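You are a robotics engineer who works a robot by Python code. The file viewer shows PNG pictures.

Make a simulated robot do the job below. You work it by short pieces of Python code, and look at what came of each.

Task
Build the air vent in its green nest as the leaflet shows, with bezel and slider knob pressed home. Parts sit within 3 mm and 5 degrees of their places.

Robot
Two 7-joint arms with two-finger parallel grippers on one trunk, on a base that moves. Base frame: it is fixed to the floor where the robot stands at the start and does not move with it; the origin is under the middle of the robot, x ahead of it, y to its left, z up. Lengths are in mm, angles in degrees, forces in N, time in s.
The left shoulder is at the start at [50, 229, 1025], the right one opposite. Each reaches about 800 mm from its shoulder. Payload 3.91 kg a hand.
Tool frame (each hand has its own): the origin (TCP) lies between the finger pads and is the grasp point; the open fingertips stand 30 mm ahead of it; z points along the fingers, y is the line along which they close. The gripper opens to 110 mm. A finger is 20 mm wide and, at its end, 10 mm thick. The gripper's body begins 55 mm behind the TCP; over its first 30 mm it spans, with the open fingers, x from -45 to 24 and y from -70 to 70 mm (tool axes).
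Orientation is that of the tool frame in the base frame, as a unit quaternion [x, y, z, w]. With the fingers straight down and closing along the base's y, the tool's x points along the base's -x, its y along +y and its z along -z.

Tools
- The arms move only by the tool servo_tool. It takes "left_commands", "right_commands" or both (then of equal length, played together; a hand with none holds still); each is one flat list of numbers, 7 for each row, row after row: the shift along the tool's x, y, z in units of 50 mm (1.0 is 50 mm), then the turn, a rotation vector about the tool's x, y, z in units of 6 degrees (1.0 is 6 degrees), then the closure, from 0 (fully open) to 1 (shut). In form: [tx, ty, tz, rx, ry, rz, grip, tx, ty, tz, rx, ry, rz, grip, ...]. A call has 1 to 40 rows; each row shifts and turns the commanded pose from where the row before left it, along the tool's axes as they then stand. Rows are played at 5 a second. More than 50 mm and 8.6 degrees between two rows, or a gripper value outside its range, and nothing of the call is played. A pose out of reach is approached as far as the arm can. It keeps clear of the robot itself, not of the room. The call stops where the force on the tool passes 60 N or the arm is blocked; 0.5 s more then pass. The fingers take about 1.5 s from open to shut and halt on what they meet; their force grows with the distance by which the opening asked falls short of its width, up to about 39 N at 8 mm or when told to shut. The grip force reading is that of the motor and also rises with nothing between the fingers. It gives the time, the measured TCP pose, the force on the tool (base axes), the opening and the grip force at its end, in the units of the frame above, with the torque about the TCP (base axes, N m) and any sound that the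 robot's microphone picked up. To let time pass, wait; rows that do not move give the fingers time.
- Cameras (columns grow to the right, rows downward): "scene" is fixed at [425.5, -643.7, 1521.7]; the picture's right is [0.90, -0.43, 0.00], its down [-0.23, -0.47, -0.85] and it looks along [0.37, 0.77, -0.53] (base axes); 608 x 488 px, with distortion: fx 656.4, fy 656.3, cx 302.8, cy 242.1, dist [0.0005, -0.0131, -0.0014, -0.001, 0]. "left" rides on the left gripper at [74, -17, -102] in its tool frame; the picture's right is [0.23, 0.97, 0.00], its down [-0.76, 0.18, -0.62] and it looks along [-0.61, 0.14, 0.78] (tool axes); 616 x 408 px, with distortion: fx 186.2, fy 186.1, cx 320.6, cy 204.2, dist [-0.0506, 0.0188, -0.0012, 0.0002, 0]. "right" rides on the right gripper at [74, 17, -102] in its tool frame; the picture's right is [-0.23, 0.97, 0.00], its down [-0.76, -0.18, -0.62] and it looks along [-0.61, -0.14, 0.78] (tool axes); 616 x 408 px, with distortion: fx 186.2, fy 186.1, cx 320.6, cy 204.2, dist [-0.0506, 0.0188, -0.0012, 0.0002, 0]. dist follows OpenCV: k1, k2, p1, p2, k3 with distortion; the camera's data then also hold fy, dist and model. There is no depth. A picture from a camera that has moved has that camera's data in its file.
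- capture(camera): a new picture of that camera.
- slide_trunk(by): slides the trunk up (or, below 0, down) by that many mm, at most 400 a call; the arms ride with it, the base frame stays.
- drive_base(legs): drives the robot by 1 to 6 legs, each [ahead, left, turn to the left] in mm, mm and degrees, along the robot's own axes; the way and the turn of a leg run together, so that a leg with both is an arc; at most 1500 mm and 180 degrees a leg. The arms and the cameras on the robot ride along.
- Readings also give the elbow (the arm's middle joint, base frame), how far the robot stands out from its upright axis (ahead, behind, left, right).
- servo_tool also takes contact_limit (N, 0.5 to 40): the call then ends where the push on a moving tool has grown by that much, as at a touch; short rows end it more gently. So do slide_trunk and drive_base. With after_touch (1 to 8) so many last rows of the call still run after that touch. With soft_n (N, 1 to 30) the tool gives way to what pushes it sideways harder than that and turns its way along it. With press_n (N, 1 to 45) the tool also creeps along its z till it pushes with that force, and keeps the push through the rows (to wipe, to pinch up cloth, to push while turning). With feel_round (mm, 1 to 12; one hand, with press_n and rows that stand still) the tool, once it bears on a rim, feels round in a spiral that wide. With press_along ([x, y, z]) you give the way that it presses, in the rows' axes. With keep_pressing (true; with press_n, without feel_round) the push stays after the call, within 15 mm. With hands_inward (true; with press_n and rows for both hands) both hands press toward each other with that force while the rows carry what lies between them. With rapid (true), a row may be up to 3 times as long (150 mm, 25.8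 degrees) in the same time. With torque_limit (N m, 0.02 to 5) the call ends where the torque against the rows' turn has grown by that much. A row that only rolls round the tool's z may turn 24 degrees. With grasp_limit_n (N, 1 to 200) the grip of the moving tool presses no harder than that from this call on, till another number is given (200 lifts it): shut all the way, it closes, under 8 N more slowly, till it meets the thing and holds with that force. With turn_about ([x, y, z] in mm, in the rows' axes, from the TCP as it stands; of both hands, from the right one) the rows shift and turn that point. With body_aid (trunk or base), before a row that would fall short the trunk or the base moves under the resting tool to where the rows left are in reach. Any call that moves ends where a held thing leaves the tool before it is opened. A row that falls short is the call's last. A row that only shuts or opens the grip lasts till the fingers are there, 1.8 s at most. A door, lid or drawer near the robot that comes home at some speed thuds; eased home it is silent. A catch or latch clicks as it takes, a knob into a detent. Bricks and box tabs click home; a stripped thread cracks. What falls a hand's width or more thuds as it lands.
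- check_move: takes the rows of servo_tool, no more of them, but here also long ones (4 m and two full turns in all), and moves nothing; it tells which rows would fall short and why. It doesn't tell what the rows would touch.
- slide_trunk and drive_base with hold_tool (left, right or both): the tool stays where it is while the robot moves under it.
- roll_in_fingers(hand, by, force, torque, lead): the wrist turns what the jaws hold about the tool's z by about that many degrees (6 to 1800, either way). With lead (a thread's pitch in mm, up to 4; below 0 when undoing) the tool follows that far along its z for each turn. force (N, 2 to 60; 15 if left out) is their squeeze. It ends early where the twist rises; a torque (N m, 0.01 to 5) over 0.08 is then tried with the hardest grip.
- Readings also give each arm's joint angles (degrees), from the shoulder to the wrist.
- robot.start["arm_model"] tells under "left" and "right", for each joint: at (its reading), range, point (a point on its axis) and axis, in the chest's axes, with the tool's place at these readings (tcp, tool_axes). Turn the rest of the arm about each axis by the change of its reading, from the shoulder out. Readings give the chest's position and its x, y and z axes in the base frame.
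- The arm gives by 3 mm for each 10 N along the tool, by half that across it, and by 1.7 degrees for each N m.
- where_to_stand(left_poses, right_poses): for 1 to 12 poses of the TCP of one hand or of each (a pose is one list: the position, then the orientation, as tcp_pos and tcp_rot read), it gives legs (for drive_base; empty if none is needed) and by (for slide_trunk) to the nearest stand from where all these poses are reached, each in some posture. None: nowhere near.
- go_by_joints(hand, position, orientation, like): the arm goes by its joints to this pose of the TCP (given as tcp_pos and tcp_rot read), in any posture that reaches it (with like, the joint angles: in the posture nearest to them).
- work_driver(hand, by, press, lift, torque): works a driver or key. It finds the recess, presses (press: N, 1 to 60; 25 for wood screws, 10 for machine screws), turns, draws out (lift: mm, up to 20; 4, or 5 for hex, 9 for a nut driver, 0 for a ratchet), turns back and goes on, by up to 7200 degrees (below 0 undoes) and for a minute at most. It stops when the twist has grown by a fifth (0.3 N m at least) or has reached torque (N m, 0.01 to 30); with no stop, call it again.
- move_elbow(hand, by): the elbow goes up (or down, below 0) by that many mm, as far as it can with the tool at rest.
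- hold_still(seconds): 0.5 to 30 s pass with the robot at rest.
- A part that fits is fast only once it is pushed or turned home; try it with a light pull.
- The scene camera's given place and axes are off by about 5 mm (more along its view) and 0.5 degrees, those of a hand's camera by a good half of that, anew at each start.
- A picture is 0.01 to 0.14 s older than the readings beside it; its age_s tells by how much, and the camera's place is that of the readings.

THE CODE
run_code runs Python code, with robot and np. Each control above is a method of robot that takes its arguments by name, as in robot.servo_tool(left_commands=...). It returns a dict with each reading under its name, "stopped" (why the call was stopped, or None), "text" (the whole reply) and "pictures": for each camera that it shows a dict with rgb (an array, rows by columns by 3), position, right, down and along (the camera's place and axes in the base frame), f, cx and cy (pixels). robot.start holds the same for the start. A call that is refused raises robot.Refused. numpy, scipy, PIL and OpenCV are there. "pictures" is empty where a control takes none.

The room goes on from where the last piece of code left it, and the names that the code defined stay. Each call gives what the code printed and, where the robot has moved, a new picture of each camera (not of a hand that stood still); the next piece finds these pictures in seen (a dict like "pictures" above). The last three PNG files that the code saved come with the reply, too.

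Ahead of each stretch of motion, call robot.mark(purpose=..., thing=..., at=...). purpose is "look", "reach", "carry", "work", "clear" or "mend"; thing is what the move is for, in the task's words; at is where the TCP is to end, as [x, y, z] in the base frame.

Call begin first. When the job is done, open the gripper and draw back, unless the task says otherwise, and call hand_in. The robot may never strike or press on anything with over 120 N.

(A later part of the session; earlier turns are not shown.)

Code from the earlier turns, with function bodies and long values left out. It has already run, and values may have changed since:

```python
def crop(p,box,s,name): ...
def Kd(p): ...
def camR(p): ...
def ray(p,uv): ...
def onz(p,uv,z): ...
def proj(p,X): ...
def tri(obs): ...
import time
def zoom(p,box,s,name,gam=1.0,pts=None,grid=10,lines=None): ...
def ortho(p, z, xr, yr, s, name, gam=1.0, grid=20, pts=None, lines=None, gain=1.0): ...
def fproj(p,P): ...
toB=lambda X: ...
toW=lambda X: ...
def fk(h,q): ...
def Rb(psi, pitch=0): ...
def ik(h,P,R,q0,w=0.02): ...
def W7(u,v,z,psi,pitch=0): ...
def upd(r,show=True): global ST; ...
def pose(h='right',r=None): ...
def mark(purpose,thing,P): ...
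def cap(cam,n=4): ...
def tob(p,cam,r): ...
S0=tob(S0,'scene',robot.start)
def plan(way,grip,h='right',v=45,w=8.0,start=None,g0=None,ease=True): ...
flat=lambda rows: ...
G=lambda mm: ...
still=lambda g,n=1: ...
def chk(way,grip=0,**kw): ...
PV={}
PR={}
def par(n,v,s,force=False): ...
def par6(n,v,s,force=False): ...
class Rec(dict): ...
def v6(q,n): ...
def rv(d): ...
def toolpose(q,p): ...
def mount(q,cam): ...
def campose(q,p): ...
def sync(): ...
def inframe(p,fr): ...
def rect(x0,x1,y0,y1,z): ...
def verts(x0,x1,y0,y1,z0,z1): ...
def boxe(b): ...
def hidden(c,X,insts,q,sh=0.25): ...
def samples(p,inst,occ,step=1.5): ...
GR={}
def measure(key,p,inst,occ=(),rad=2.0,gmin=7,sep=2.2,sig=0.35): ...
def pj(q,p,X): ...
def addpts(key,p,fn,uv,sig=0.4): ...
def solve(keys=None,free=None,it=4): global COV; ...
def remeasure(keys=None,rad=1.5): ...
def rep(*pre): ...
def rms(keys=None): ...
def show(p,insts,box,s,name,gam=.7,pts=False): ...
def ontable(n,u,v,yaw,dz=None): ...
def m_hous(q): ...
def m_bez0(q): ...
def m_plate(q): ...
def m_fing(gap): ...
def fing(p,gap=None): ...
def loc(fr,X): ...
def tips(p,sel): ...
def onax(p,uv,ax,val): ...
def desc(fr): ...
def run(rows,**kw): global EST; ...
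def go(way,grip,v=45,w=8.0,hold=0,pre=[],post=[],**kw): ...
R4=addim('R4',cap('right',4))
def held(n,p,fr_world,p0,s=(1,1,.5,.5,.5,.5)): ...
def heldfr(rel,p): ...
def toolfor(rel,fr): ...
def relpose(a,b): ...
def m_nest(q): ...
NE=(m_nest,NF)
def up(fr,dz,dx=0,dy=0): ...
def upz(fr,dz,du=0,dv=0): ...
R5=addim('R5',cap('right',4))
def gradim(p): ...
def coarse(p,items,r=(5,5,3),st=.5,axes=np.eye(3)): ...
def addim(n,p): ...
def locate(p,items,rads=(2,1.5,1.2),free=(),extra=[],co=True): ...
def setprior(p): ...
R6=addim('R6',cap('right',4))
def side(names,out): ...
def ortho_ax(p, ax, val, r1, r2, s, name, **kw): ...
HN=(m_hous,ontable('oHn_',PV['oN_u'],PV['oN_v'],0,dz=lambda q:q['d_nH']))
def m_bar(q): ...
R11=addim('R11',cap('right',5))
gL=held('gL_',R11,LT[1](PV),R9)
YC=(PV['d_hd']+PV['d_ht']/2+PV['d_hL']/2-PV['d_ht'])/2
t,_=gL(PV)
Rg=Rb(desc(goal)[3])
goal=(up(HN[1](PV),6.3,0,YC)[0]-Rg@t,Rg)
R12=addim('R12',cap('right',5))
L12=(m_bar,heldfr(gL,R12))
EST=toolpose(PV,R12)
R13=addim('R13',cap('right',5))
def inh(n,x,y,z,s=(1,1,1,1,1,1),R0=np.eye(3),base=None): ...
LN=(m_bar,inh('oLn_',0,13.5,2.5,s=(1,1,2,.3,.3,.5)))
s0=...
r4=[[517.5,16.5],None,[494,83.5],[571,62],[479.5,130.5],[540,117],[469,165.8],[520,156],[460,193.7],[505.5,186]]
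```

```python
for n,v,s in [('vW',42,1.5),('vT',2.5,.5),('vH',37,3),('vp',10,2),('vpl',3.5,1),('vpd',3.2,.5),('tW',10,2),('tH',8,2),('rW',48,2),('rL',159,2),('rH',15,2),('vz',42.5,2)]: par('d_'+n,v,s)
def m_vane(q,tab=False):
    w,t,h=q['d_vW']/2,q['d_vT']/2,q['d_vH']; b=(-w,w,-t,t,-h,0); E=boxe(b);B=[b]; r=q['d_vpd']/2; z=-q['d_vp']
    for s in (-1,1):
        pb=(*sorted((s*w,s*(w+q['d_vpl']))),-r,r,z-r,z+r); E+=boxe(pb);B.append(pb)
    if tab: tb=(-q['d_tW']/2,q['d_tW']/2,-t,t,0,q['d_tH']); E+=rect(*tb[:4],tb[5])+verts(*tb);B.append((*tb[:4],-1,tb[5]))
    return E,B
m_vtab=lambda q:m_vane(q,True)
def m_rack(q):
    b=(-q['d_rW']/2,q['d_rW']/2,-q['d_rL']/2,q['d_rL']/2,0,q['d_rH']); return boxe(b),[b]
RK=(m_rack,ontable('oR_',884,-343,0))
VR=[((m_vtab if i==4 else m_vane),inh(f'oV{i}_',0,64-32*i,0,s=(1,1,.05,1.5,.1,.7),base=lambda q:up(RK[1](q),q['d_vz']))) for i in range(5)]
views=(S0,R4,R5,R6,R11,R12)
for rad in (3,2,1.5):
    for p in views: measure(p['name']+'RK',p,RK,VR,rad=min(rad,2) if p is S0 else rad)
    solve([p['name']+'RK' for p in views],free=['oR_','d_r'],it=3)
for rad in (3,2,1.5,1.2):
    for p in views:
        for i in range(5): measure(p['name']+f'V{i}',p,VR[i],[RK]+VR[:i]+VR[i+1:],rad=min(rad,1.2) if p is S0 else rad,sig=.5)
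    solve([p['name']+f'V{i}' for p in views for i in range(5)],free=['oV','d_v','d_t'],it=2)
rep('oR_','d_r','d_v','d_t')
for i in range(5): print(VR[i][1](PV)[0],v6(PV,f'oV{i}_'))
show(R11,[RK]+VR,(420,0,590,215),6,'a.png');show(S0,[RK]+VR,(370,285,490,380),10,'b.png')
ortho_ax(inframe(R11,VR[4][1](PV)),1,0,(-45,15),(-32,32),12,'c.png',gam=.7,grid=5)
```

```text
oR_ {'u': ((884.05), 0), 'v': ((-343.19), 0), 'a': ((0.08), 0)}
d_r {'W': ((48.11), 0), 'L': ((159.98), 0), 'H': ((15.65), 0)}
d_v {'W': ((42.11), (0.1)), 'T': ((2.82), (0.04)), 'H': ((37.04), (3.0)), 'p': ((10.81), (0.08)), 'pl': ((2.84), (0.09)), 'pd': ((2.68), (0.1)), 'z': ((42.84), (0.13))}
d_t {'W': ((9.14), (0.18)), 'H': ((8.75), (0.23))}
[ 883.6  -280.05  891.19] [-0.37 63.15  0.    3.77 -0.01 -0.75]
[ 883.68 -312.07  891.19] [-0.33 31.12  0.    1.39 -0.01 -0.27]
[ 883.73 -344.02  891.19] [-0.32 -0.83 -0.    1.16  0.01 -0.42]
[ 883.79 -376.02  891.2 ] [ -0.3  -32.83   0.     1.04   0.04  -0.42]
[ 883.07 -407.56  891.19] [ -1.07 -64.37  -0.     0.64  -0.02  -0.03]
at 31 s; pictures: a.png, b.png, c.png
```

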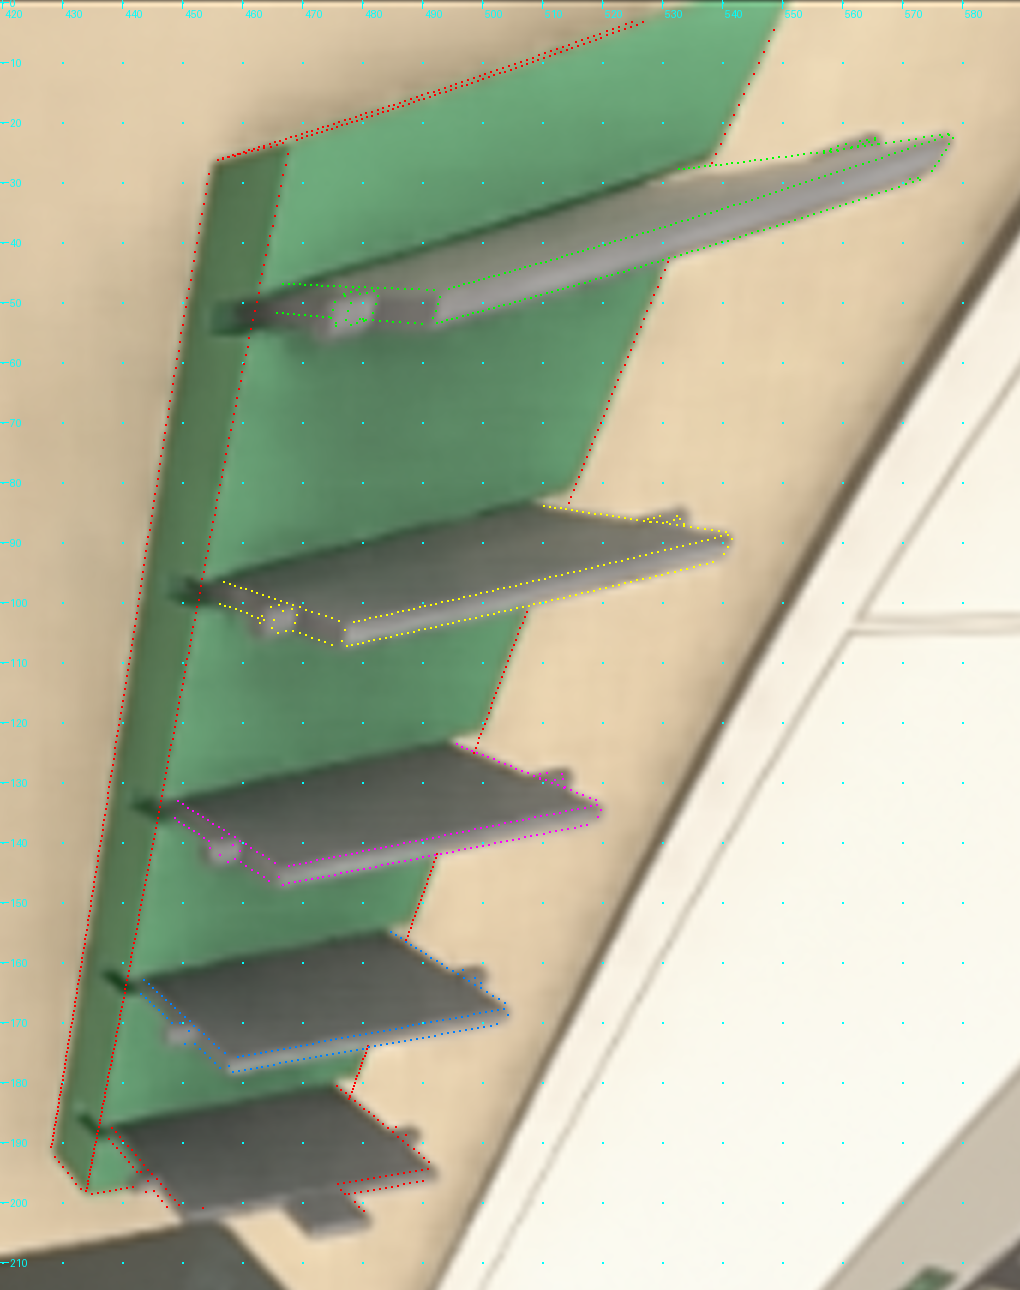

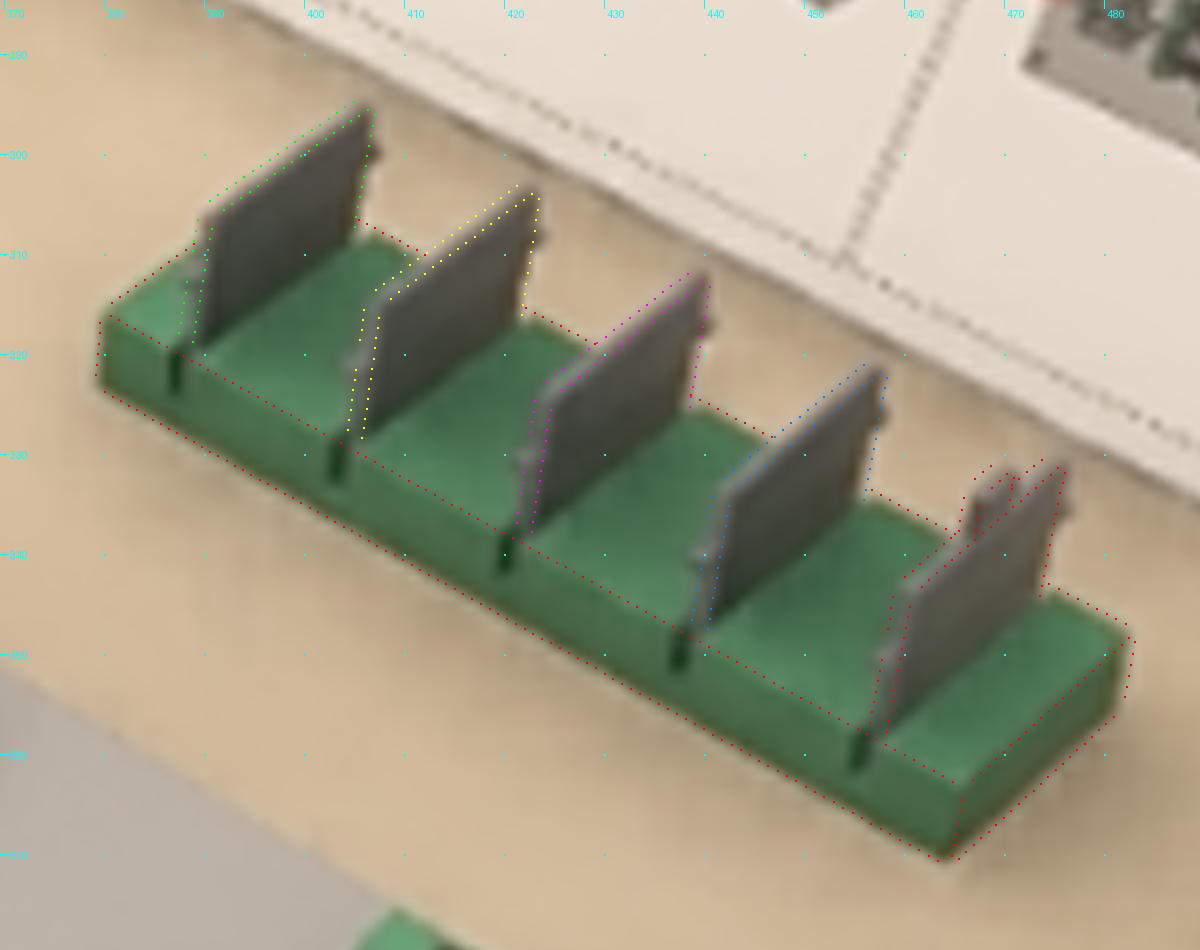

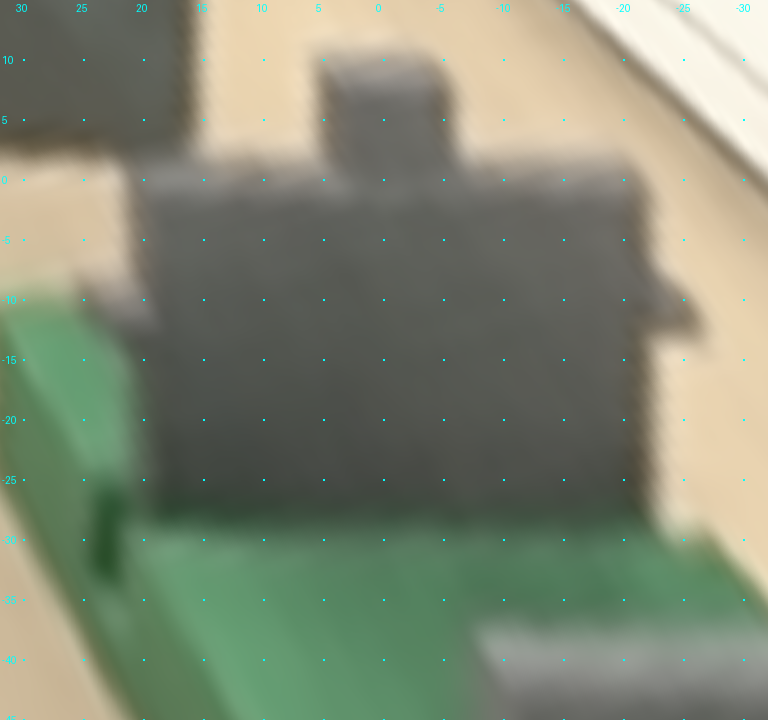

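```python
EST=toolpose(PV,R12)
tgt=(np.array([883.6,-407.8,945]),Rb(0))
rows=plan([upz(EST,42)],G(18),start=EST,v=18)+plan([((760,-345,975),Rb(-70)),((870,-400,975),Rb(-8)),tgt],G(18),start=upz(EST,42),v=35)
mark('reach','centre vane with the tab',tgt[0])
run(rows)
R14=addim('R14',cap('right',5))
def others(L,i): return [x for x in L if x is not i]
locate(R14,[('RK',RK,VR+[fing(R14)]),('N',NE,[HN])],extra=[(f'V{i}',VR[i],[RK,fing(R14)]+others(VR,VR[i])) for i in range(5)])
show(R14,[RK]+VR+[fing(R14),NE],(190,0,500,240),4.5,'a.png')
```

```text
t 35.1 stop None | P [ 882.64 -407.33  944.5 ] psi,tilt [-0.05  0.27 -0.19] | F [ 0.59 -0.43  0.6 ] M [-0.02  0.02 -0.05] gap 17.9 gf 0.2
    {"right joints allow a turn about the tool's z of": [330.0, -10.0]}
{'R14RK': (316, 0.15), 'R14N': (167, 0.29), 'R14V0': (63, 0.69), 'R14V1': (86, 0.43), 'R14V2': (68, 0.4), 'R14V3': (58, 0.46), 'R14V4': (42, 0.44)}
tool [ 883.51 -407.1   944.23   -0.05    0.25   -0.23] noise [-0.67  1.18 -0.02 -0.09 -0.06 -0.16] tcp-cam [-1.48  0.59  0.35]
at 35 s; pictures: scene, right, a.png
```

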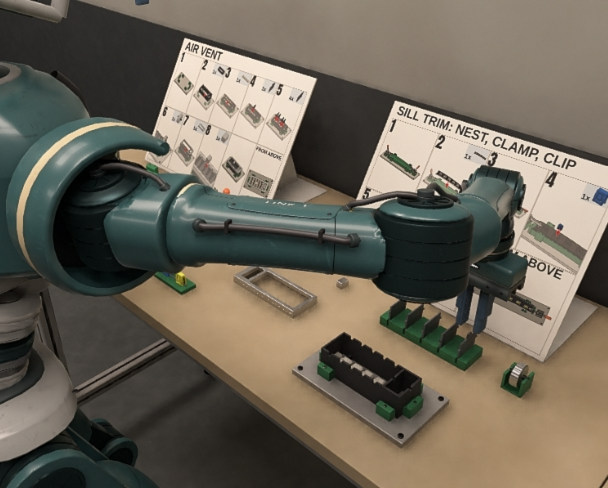

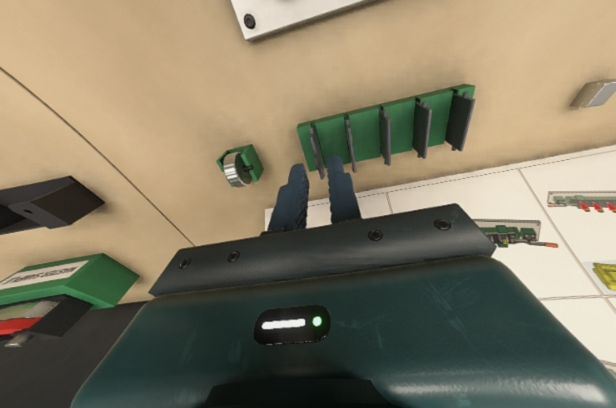

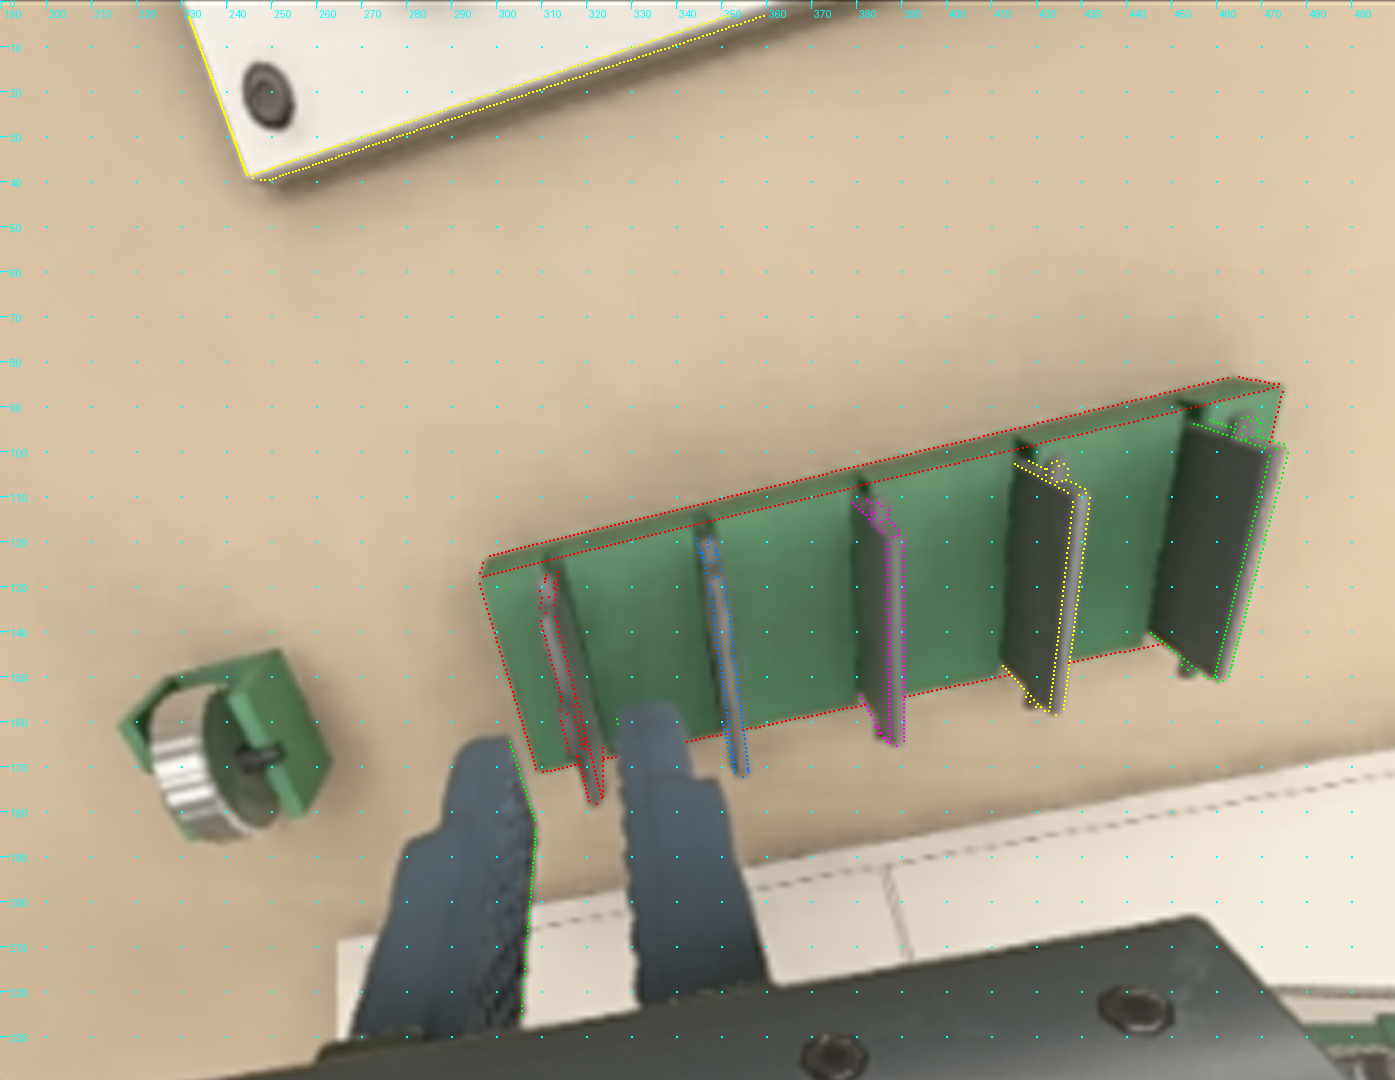

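```python
for i in range(5): PR[f'oV{i}_3']=(0,.3);PV[f'oV{i}_3']=0;PR[f'oV{i}_5']=(0,.2)
par('d_vT2',2.6,.5)
def m_vane(q,tab=False):
    w,t,t2,h=q['d_vW']/2,q['d_vT']/2,q['d_vT2']/2,q['d_vH']; tm=min(t,t2); r=q['d_vpd']/2; z=-q['d_vp']
    E=rect(-w,w,-t2,t2,-h)+rect(-w,w,-t,t,0)+[((x*w,y*t2,-h),(x*w,y*t,0)) for x in (-1,1) for y in (-1,1)];B=[(-w,w,-tm,tm,-h,0)]
    for s in (-1,1):
        pb=(*sorted((s*w,s*(w+q['d_vpl']))),-r,r,z-r,z+r); E+=boxe(pb);B.append(pb)
    if tab: tb=(-q['d_tW']/2,q['d_tW']/2,-t,t,0,q['d_tH']); E+=rect(*tb[:4],tb[5])+verts(*tb);B.append((*tb[:4],-1,tb[5]))
    return E,B
VR=[((m_vtab if i==4 else m_vane),VR[i][1]) for i in range(5)]
t=time.time()
for rad in (1.5,1.2):
    for p in views+(R14,):
        for i in range(5): measure(p['name']+f'V{i}',p,VR[i],[RK]+VR[:i]+VR[i+1:],rad=min(rad,1.2) if p is S0 else rad,sig=.5)
    solve(it=2)
print(time.time()-t)
rep('oR_','d_r','d_v','d_t','c_right','zt','d_h','d_f')
for i in range(5): print(VR[i][1](PV)[0],v6(PV,f'oV{i}_'))
print(desc(toolpose(PV,R14)));rms([k for k in GR if k.startswith('R14')])
show(R14,[RK]+VR+[fing(R14),NE],(280,100,410,200),10,'a.png')
```

```text
3.787086248397827
oR_ {'u': ((883.62), (0.29)), 'v': ((-343.39), (0.32)), 'a': ((0.1), (0.07))}
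d_r {'W': ((47.97), (0.1)), 'L': ((159.86), (0.22)), 'H': ((15.49), (0.09))}
d_v {'W': ((41.72), (0.1)), 'T': ((2.64), (0.04)), 'H': ((36.6), (2.98)), 'p': ((10.83), (0.08)), 'pl': ((2.91), (0.09)), 'pd': ((2.38), (0.09)), 'z': ((42.54), (0.14)), 'T2': ((3.45), (0.13))}
d_t {'W': ((9.18), (0.2)), 'H': ((8.6), (0.24))}
c_right {'0': ((-3.01), (0.22)), '1': ((1.85), (0.14)), '2': ((-0.66), (0.37)), '3': ((-0.49), (0.04)), '4': ((0.32), (0.05)), '5': ((0.07), (0.05))}
zt {'': ((848.46), (0.41))}
d_h {'W': ((49.65), (0.09)), 'L': ((139.47), (0.2)), 'H': ((39.59), (0.14)), 't': ((2.85), (0.02)), 'd': ((-41.84), (0.15))}
d_f {'w': ((9.36), (0.2)), 'z': ((30.23), (0.39)), 'g': ((0.58), (0.08))}
[ 883.27 -280.1   891.  ] [-0.23 63.29  0.01  0.34 -0.01 -0.02]
[ 883.38 -312.16  891.01] [-0.18 31.23  0.01  0.73 -0.06 -0.21]
[ 883.53 -344.06  891.  ] [-0.09 -0.67  0.01  0.44 -0.06 -0.23]
[ 883.62 -376.05  890.99] [ -0.06 -32.66  -0.     0.19  -0.02  -0.14]
[ 883.19 -407.93  890.97] [ -0.54 -64.54  -0.02   0.28  -0.02   0.11]
[ 883.34 -407.28  944.1     0.03    0.31   -0.18]
{'R14RK': (316, 0.11), 'R14N': (167, 0.15), 'R14V0': (70, 0.63), 'R14V1': (85, 0.37), 'R14V2': (73, 0.36), 'R14V3': (58, 0.42), 'R14V4': (44, 0.42)}
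at 35 s; pictures: a.png
```

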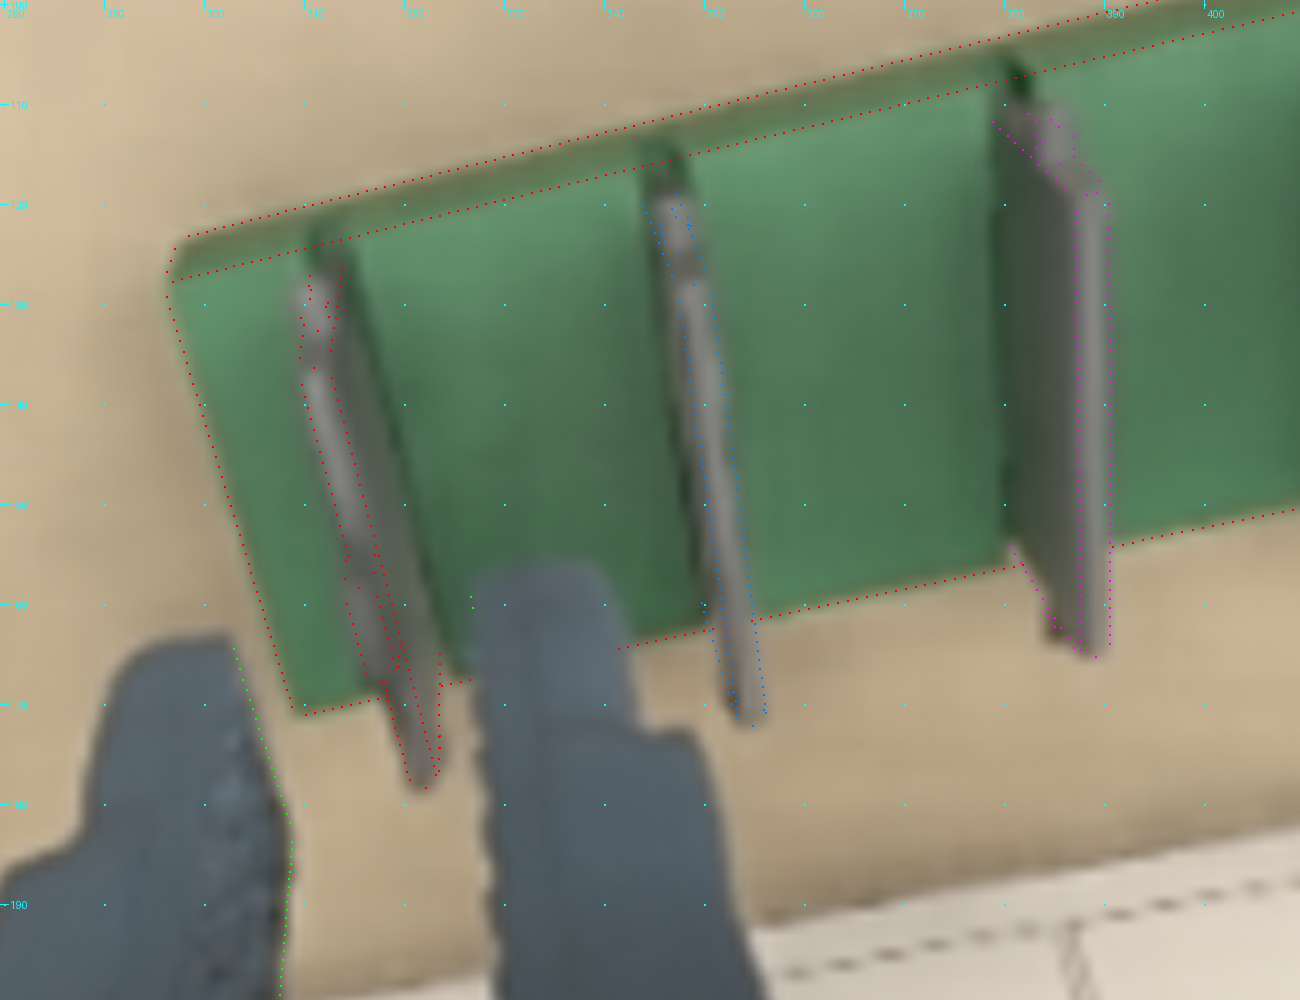

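```python
EST=toolpose(PV,R14); g=(np.array([883.6,-407.9,910]),Rb(0.1))
mark('reach','centre vane with the tab',g[0])
go([upz(g,24),g],G(14),v=14)
R15=addim('R15',cap('right',4))
locate(R15,[('RK',RK,VR+[fing(R15)]),('N',NE,[HN])])
d=toolpose(PV,R15)[0]-g[0]; print(d); assert abs(d[1])<0.9
EST=toolpose(PV,R15)
run(still(1.0),grasp_limit_n=15)
R16=addim('R16',cap('right',4))
locate(R16,[('RK',RK,VR+[fing(R16)]),('N',NE,[HN])])
show(R16,[RK]+VR+[fing(R16)],(270,100,400,230),8,'a.png')
```

```text
t 36.3 stop None | P [ 885.14 -408.35  909.1 ] psi,tilt [-0.05 -0.04  0.23] | F [ 0.43 -0.27  0.  ] M [-0.02  0.03  0.03] gap 13.4 gf 0.0
    {"right joints allow a turn about the tool's z of": [330.0, -10.0]}
{'R15RK': (341, 0.13), 'R15N': (134, 0.07)}
tool [ 884.03 -409.3   909.95    0.07    0.02    0.01] noise [-0.35  0.21 -0.02 -0.09  0.08  0.08] tcp-cam [ 0.63  1.1  -0.96]
[ 0.43 -1.4  -0.05]
Traceback (most recent call last):
  File "code36", line 7, in <module>
    d=toolpose(PV,R15)[0]-g[0]; print(d); assert abs(d[1])<0.9
                                                 ^^^^^^^^^^^^^
AssertionError
at 36 s; pictures: scene, right
```

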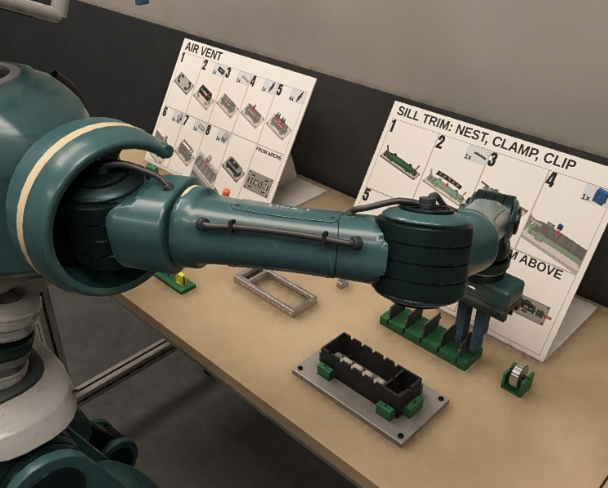

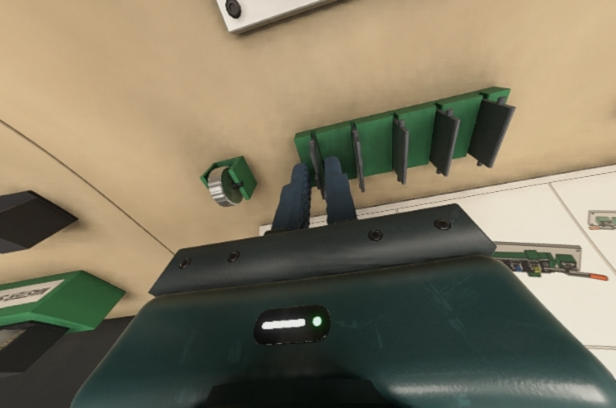

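```python
EST=toolpose(PV,R15)
go([upz(EST,0,-0.3,1.2)],G(10),post=still(1.0),grasp_limit_n=15)
R16=addim('R16',cap('right',4))
locate(R16,[('RK',RK,VR+[fing(R16)]),('N',NE,[HN])])
show(R16,[RK]+VR+[fing(R16)],(270,100,400,230),8,'a.png')
```

```text
t 37.2 stop None | P [ 883.45 -406.56  910.2 ] psi,tilt [-0.05 -0.06  0.34] | F [-0.04  0.76 -0.1 ] M [0.05 0.01 0.01] gap 1.9 gf 36.7
    {"right joints allow a turn about the tool's z of": [330.0, -10.0]}
{'R16RK': (345, 0.13), 'R16N': (145, 0.07)}
tool [ 883.11 -407.74  910.48    0.09   -0.01    0.03] noise [-0.07 -0.36  1.08 -0.15  0.05  0.06] tcp-cam [0.2  0.62 0.77]
at 37 s; pictures: scene, right, a.png
```

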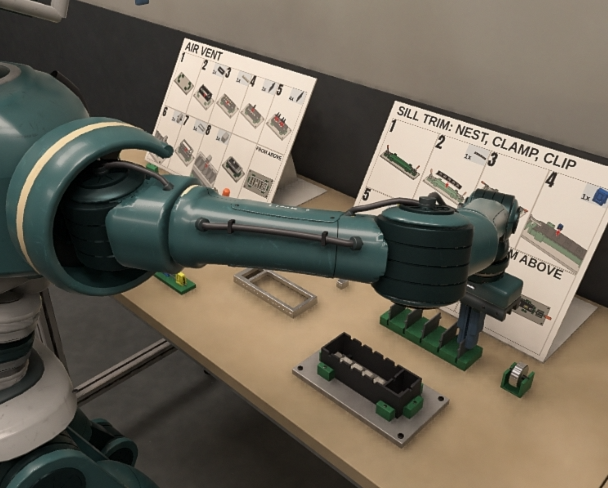

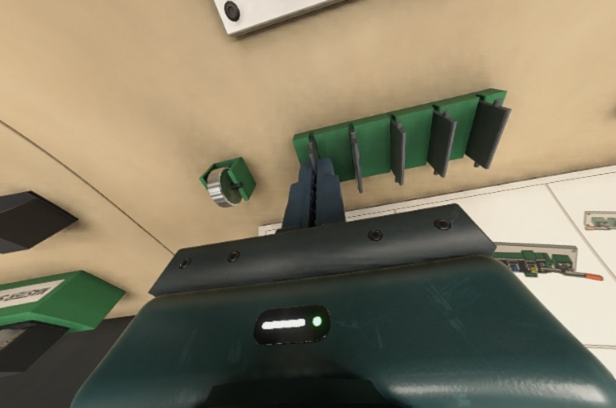

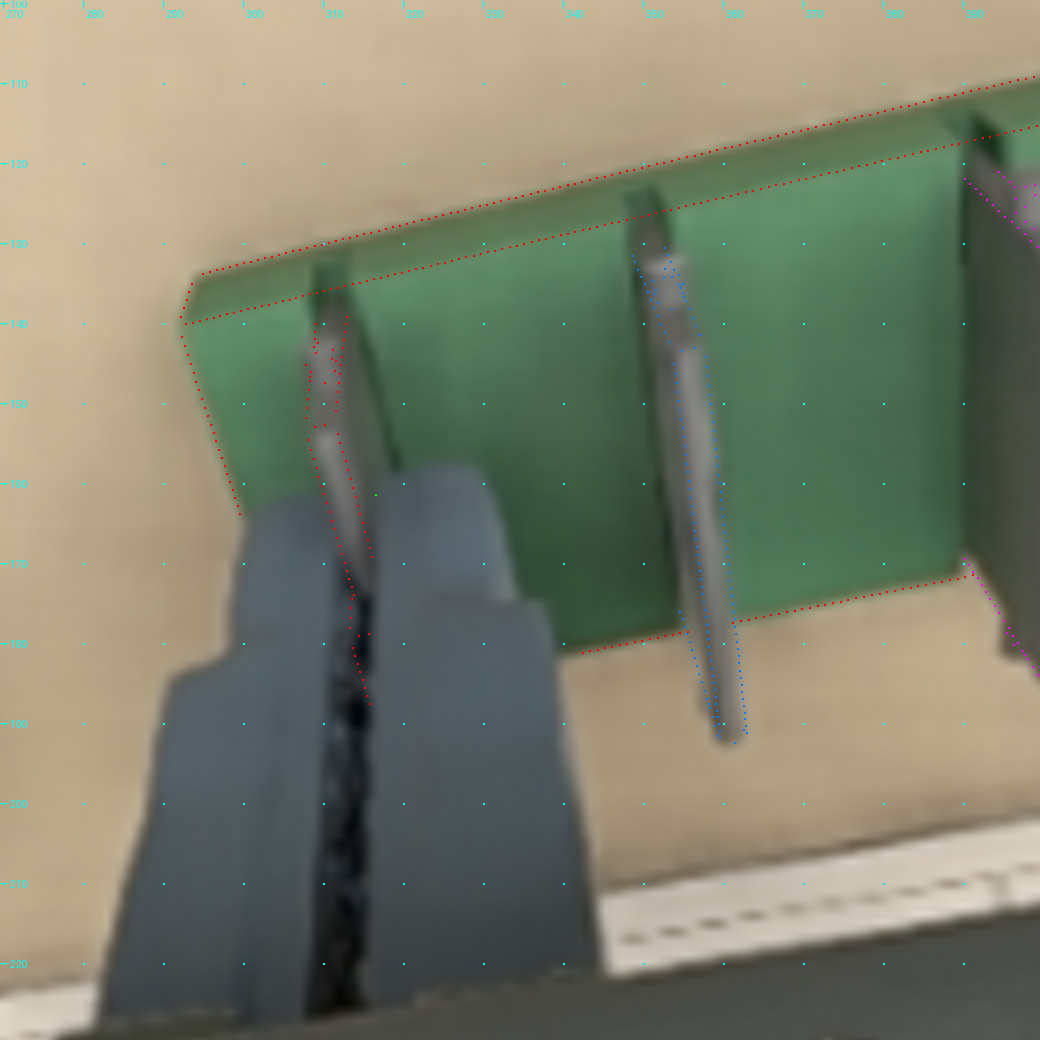

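```python
EST=toolpose(PV,R16)
YC=(PV['d_hd']+PV['d_ht']/2+PV['d_hL']/2-PV['d_ht'])/2
gV=held('gV4_',R16,VR[4][1](PV),R16,s=(.4,.3,.2,.5,.3,.3))
def slotgoal(rel,k,ztop,psi=None):
    t,_=rel(PV); Rg=Rb(PV['oHn_a'] if psi is None else psi); return (up(HN[1](PV),ztop,0,YC+20*k)[0]-Rg@t,Rg)
tgt=slotgoal(gV,0,40+37.5+5); print(desc(tgt))
mark('carry','centre vane with the tab',tgt[0])
rows=plan([upz(EST,22)],1.0,start=EST,v=12)+plan([upz(EST,55,-12),upz(tgt,20,70,-45),upz(tgt,16,10,-5),tgt],1.0,start=upz(EST,22),v=30)
run(rows)
R17=addim('R17',cap('right',5)); V17=(m_vtab,heldfr(gV,R17))
locate(R17,[('N',NE,[fing(R17),HN,V17]),('H',HN,[fing(R17),NE,V17,LN])],extra=[('L',LN,[fing(R17),HN,V17]),('V',V17,[fing(R17)]),('RK',RK,VR[:4]+[fing(R17)])],free=['oLn_','gV4_'])
rep('oLn_','gV4_');print(relpose(HN[1](PV),V17[1](PV)),YC)
show(R17,[HN,V17,LN,NE,fing(R17)],(190,60,440,240),5.5,'a.png'); zoom(R17,(285,110,345,190),14,'b.png',gam=.7)
```

```text
[ 733.52 -330.    960.71    0.12    0.      0.  ]
t 39.9 stop None | P [ 733.25 -329.13  960.7 ] psi,tilt [ 0.08 -0.06  0.34] | F [-0.02  0.22  0.3 ] M [ 0.01 -0.   -0.01] gap 2.1 gf 16.5
    {"right joints allow a turn about the tool's z of": [300.0, -30.0]}
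{'R17N': (341, 0.23), 'R17H': (533, 0.25), 'R17L': (159, 0.11), 'R17V': (40, 0.19), 'R17RK': (22, 0.21)}
tool [ 734.46 -329.57  959.52    0.14    0.18    0.31] noise [ 1.49 -0.48  0.24  0.04  0.23  0.08] tcp-cam [-0.1   0.14  1.11]
oLn_ {'0': ((-0.05), (0.16)), '1': ((13.82), (0.1)), '2': ((2.64), (0.35)), '3': ((-0.0), (0.29)), '4': ((-0.07), (0.29)), '5': ((-0.09), (0.18))}
gV4_ {'0': ((-0.62), (0.15)), '1': ((0.47), (0.09)), '2': ((-0.01), (0.2)), '3': ((0.15), (0.22)), '4': ((-0.2), (0.26)), '5': ((0.04), (0.26))}
[ 1.49 14.24 81.32  0.41 -0.03  0.11] 13.234012868822925
at 40 s; pictures: scene, right, a.png, b.png
```

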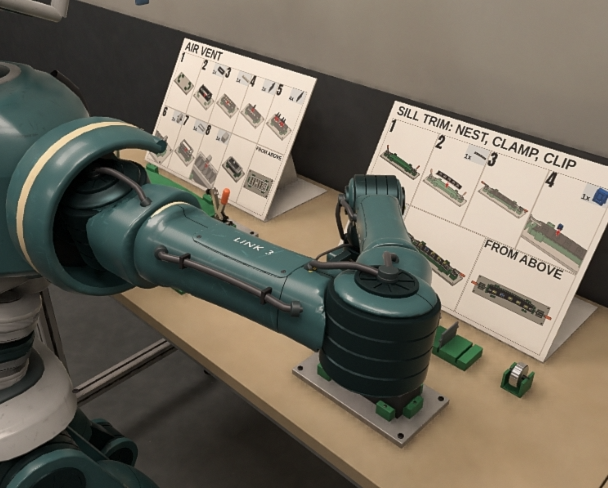

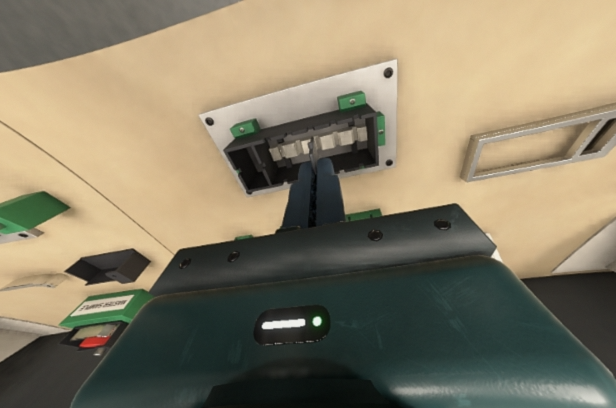

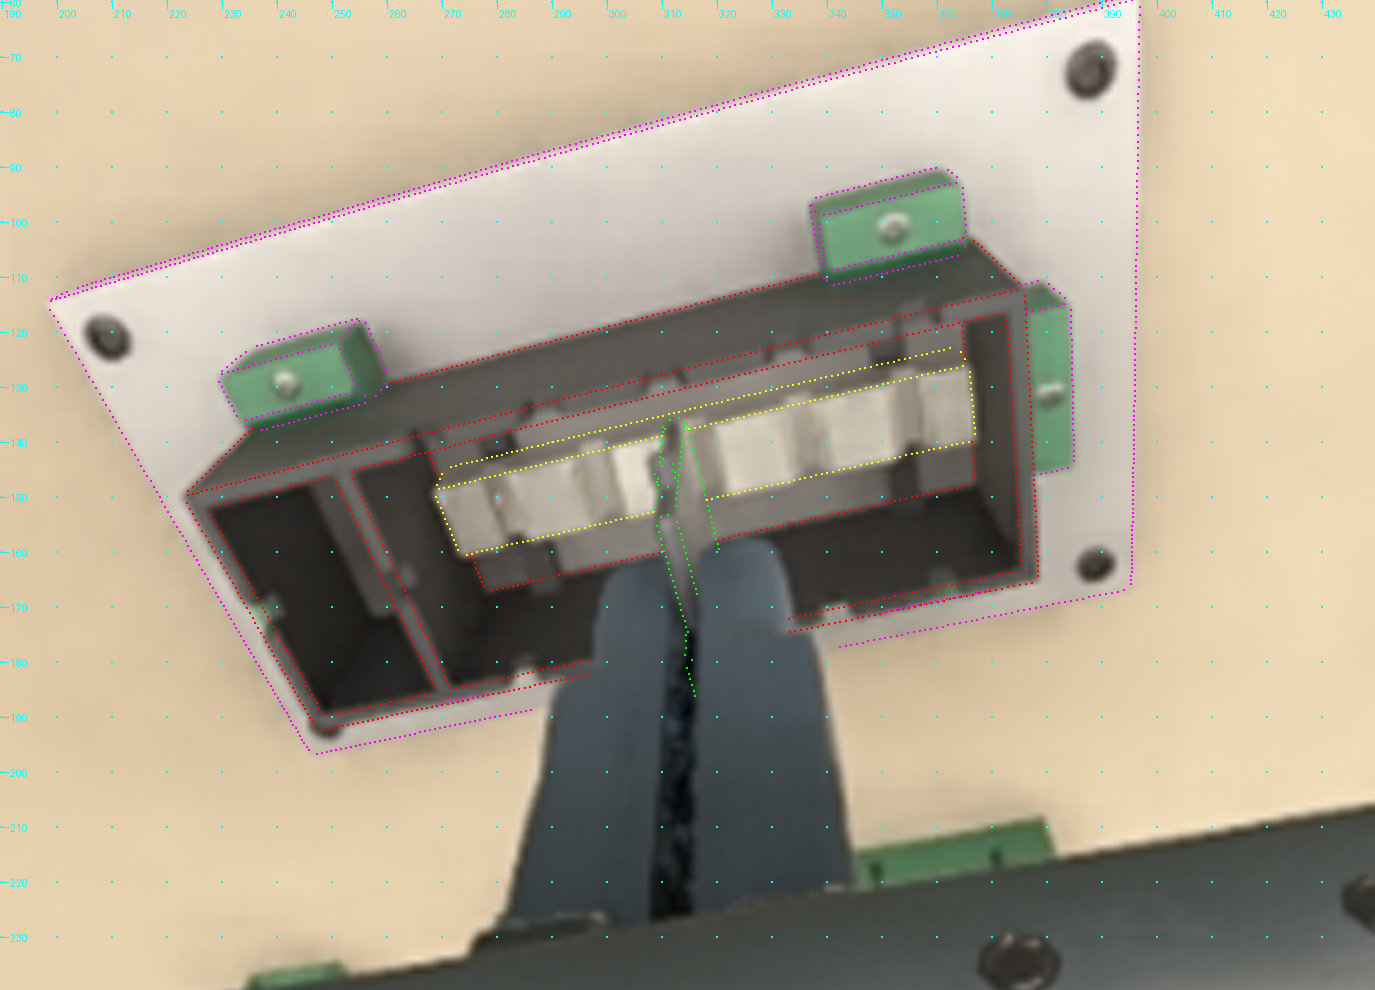

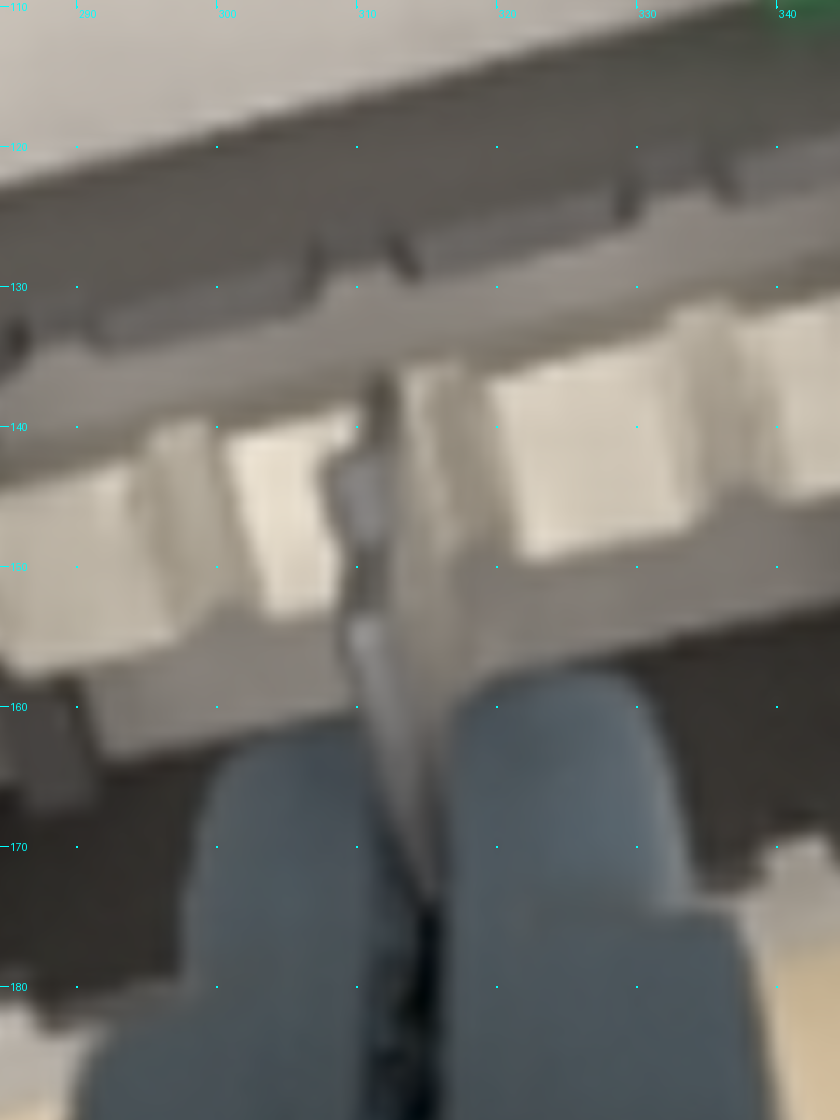

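```python
PR['gV4_0']=(-.45,.2); solve(it=2)
print(relpose(HN[1](PV),V17[1](PV)),gV(PV)[0]); rep('oLn_','oHn_','d_h','c_right')
def multi(segs,grip):
    rows=[];s=EST
    for fr,v in segs: rows+=plan([fr],grip,start=s,v=v,ease=False); s=fr
    return rows
def insert(rel,k,dy=0.15,du=0,zend=44.6,lim=4):
    g=lambda z:upz(slotgoal(rel,k,z),0,du,dy); z0=EST[0][2]-g(0)[0][2]
    segs=[(g(z0-.7),3)]+[(g(z),v) for z,v in ((75,1.6),(54,4.5),(zend,1.7)) if z<z0-1]
    return run(multi(segs,1.0),contact_limit=lim)
EST=toolpose(PV,R17)
mark('carry','centre vane with the tab',slotgoal(gV,0,45.7)[0])
insert(gV,0)
R18=addim('R18',cap('right',5)); V18=(m_vtab,heldfr(gV,R18))
locate(R18,[('N',NE,[fing(R18),HN,V18]),('H',HN,[fing(R18),NE,V18,LN])])
print(relpose(HN[1](PV),V18[1](PV)),YC)
show(R18,[HN,V18,LN,NE,fing(R18)],(190,60,440,240),5.5,'a.png')
```

```text
[ 1.52 14.28 81.26  0.54  0.05  0.12] [-0.56  0.24 19.53]
oLn_ {'0': ((-0.17), (0.09)), '1': ((13.97), (0.11)), '2': ((3.05), (0.25)), '3': ((0.02), (0.23)), '4': ((-0.09), (0.29)), '5': ((-0.13), (0.12))}
oHn_ {'u': ((733.44), (0.2)), 'v': ((-343.38), (0.23)), 'a': ((0.08), (0.07))}
d_h {'W': ((49.71), (0.07)), 'L': ((139.64), (0.16)), 'H': ((39.4), (0.11)), 't': ((2.87), (0.02)), 'd': ((-41.68), (0.09))}
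c_right {'0': ((-2.99), (0.18)), '1': ((1.69), (0.13)), '2': ((-0.68), (0.34)), '3': ((-0.44), (0.04)), '4': ((0.37), (0.05)), '5': ((0.04), (0.05))}
t 43.3 stop None | P [ 733.23 -329.77  923.8 ] psi,tilt [-0.05 -0.09 -0.13] | F [-0.02  0.22  1.1 ] M [ 0.02  0.03 -0.02] gap 2.1 gf 17.0
    {"right joints allow a turn about the tool's z of": [300.0, -30.0]}
{'R18N': (343, 0.19), 'R18H': (575, 0.2)}
tool [ 732.7  -330.06  924.48    0.06    0.01   -0.13] noise [ 0.77 -0.25  0.44  0.06  0.11  0.03] tcp-cam [ 1.11  0.19 -0.39]
[-0.16 13.52 46.25  0.11 -0.05  0.09] 13.234012868822925
at 43 s; pictures: scene, right, a.png
```

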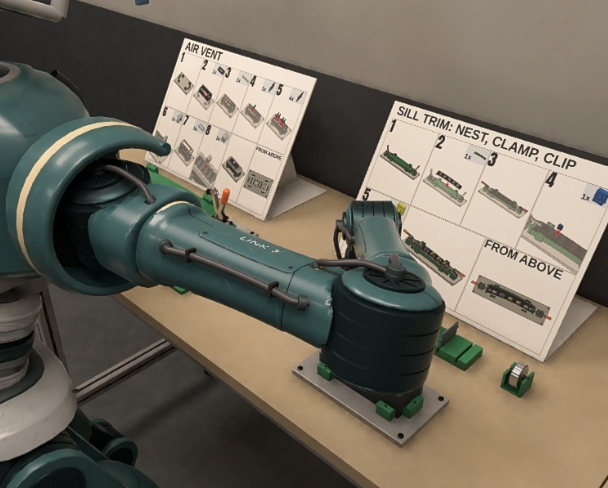

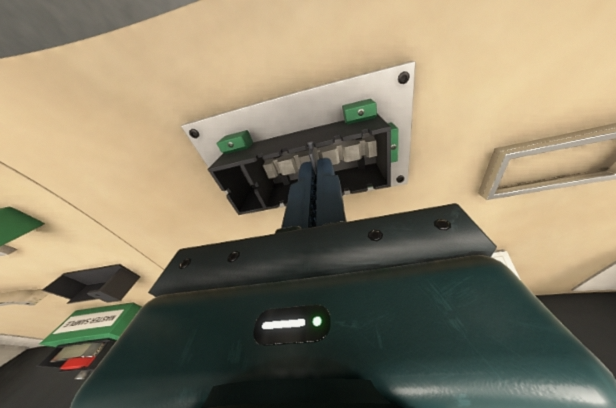

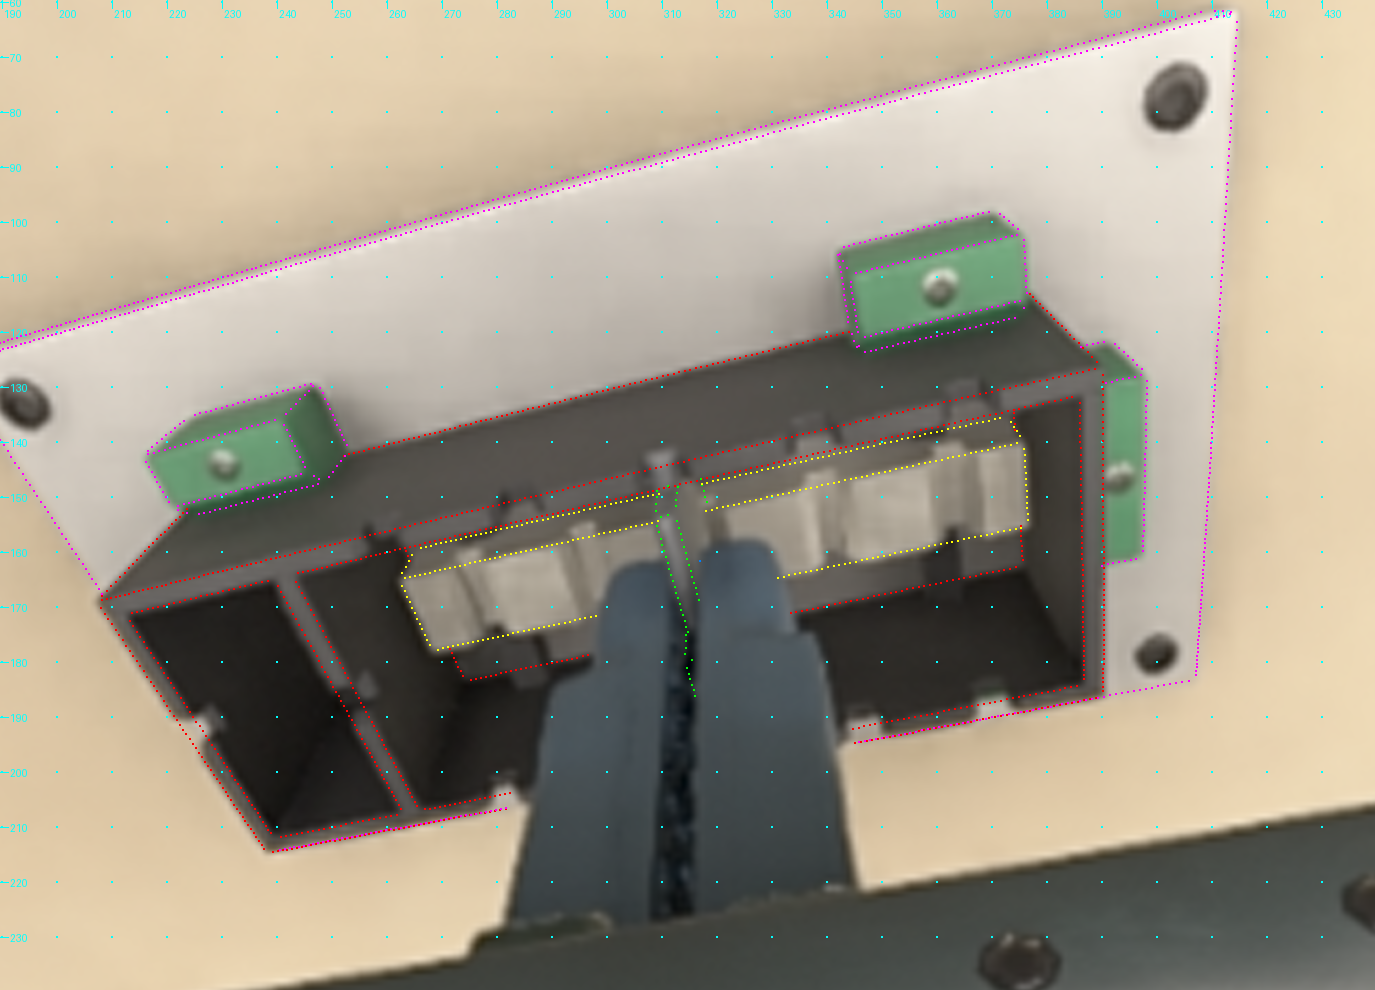

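```python
EST=toolpose(PV,R18)
mark('clear','centre vane with the tab',upz(EST,35)[0])
run(still(G(13)))
R19=addim('R19',cap('right',5))
VN={}
VN[0]=(m_vtab,inh('oVn0_',0,YC,46,s=(1,.7,1,2,.3,.7)))
locate(R19,[('N',NE,[fing(R19),HN]),('H',HN,[fing(R19),NE,VN[0],LN])],extra=[('V',VN[0],[fing(R19),HN])],free=['oVn0_']); rep('oVn0_')
zoom(R18,(280,125,350,215),10,'a.png',gam=.7);zoom(R19,(280,125,350,215),10,'b.png',gam=.7);side(['a.png','b.png'],'c.png')
```

```text
t 43.9 stop None | P [ 732.43 -329.05  922.8 ] psi,tilt [-0.05 -0.09 -0.13] | F [-0.1  -0.28  0.4 ] M [ 0.01  0.02 -0.01] gap 13.3 gf 0.2
    {'left_mean force': [-0.09, 0.2, 0.15], 'right_mean force': [-0.25, -0.23, 0.64], "right joints allow a turn about the tool's z of": [300.0, -30.0]}
{'R19N': (336, 0.21), 'R19H': (556, 0.23), 'R19V': (66, 0.23)}
tool [ 732.88 -330.11  923.13    0.05    0.03   -0.14] noise [ 0.39 -0.15  0.23  0.05  0.15 -0.  ] tcp-cam [-0.33  1.   -0.31]
oVn0_ {'0': ((-0.31), (0.37)), '1': ((13.13), (0.15)), '2': ((46.84), (0.73)), '3': ((-0.3), (0.27)), '4': ((-0.07), (0.29)), '5': ((0.32), (0.28))}
at 44 s; pictures: scene, right, c.png
```

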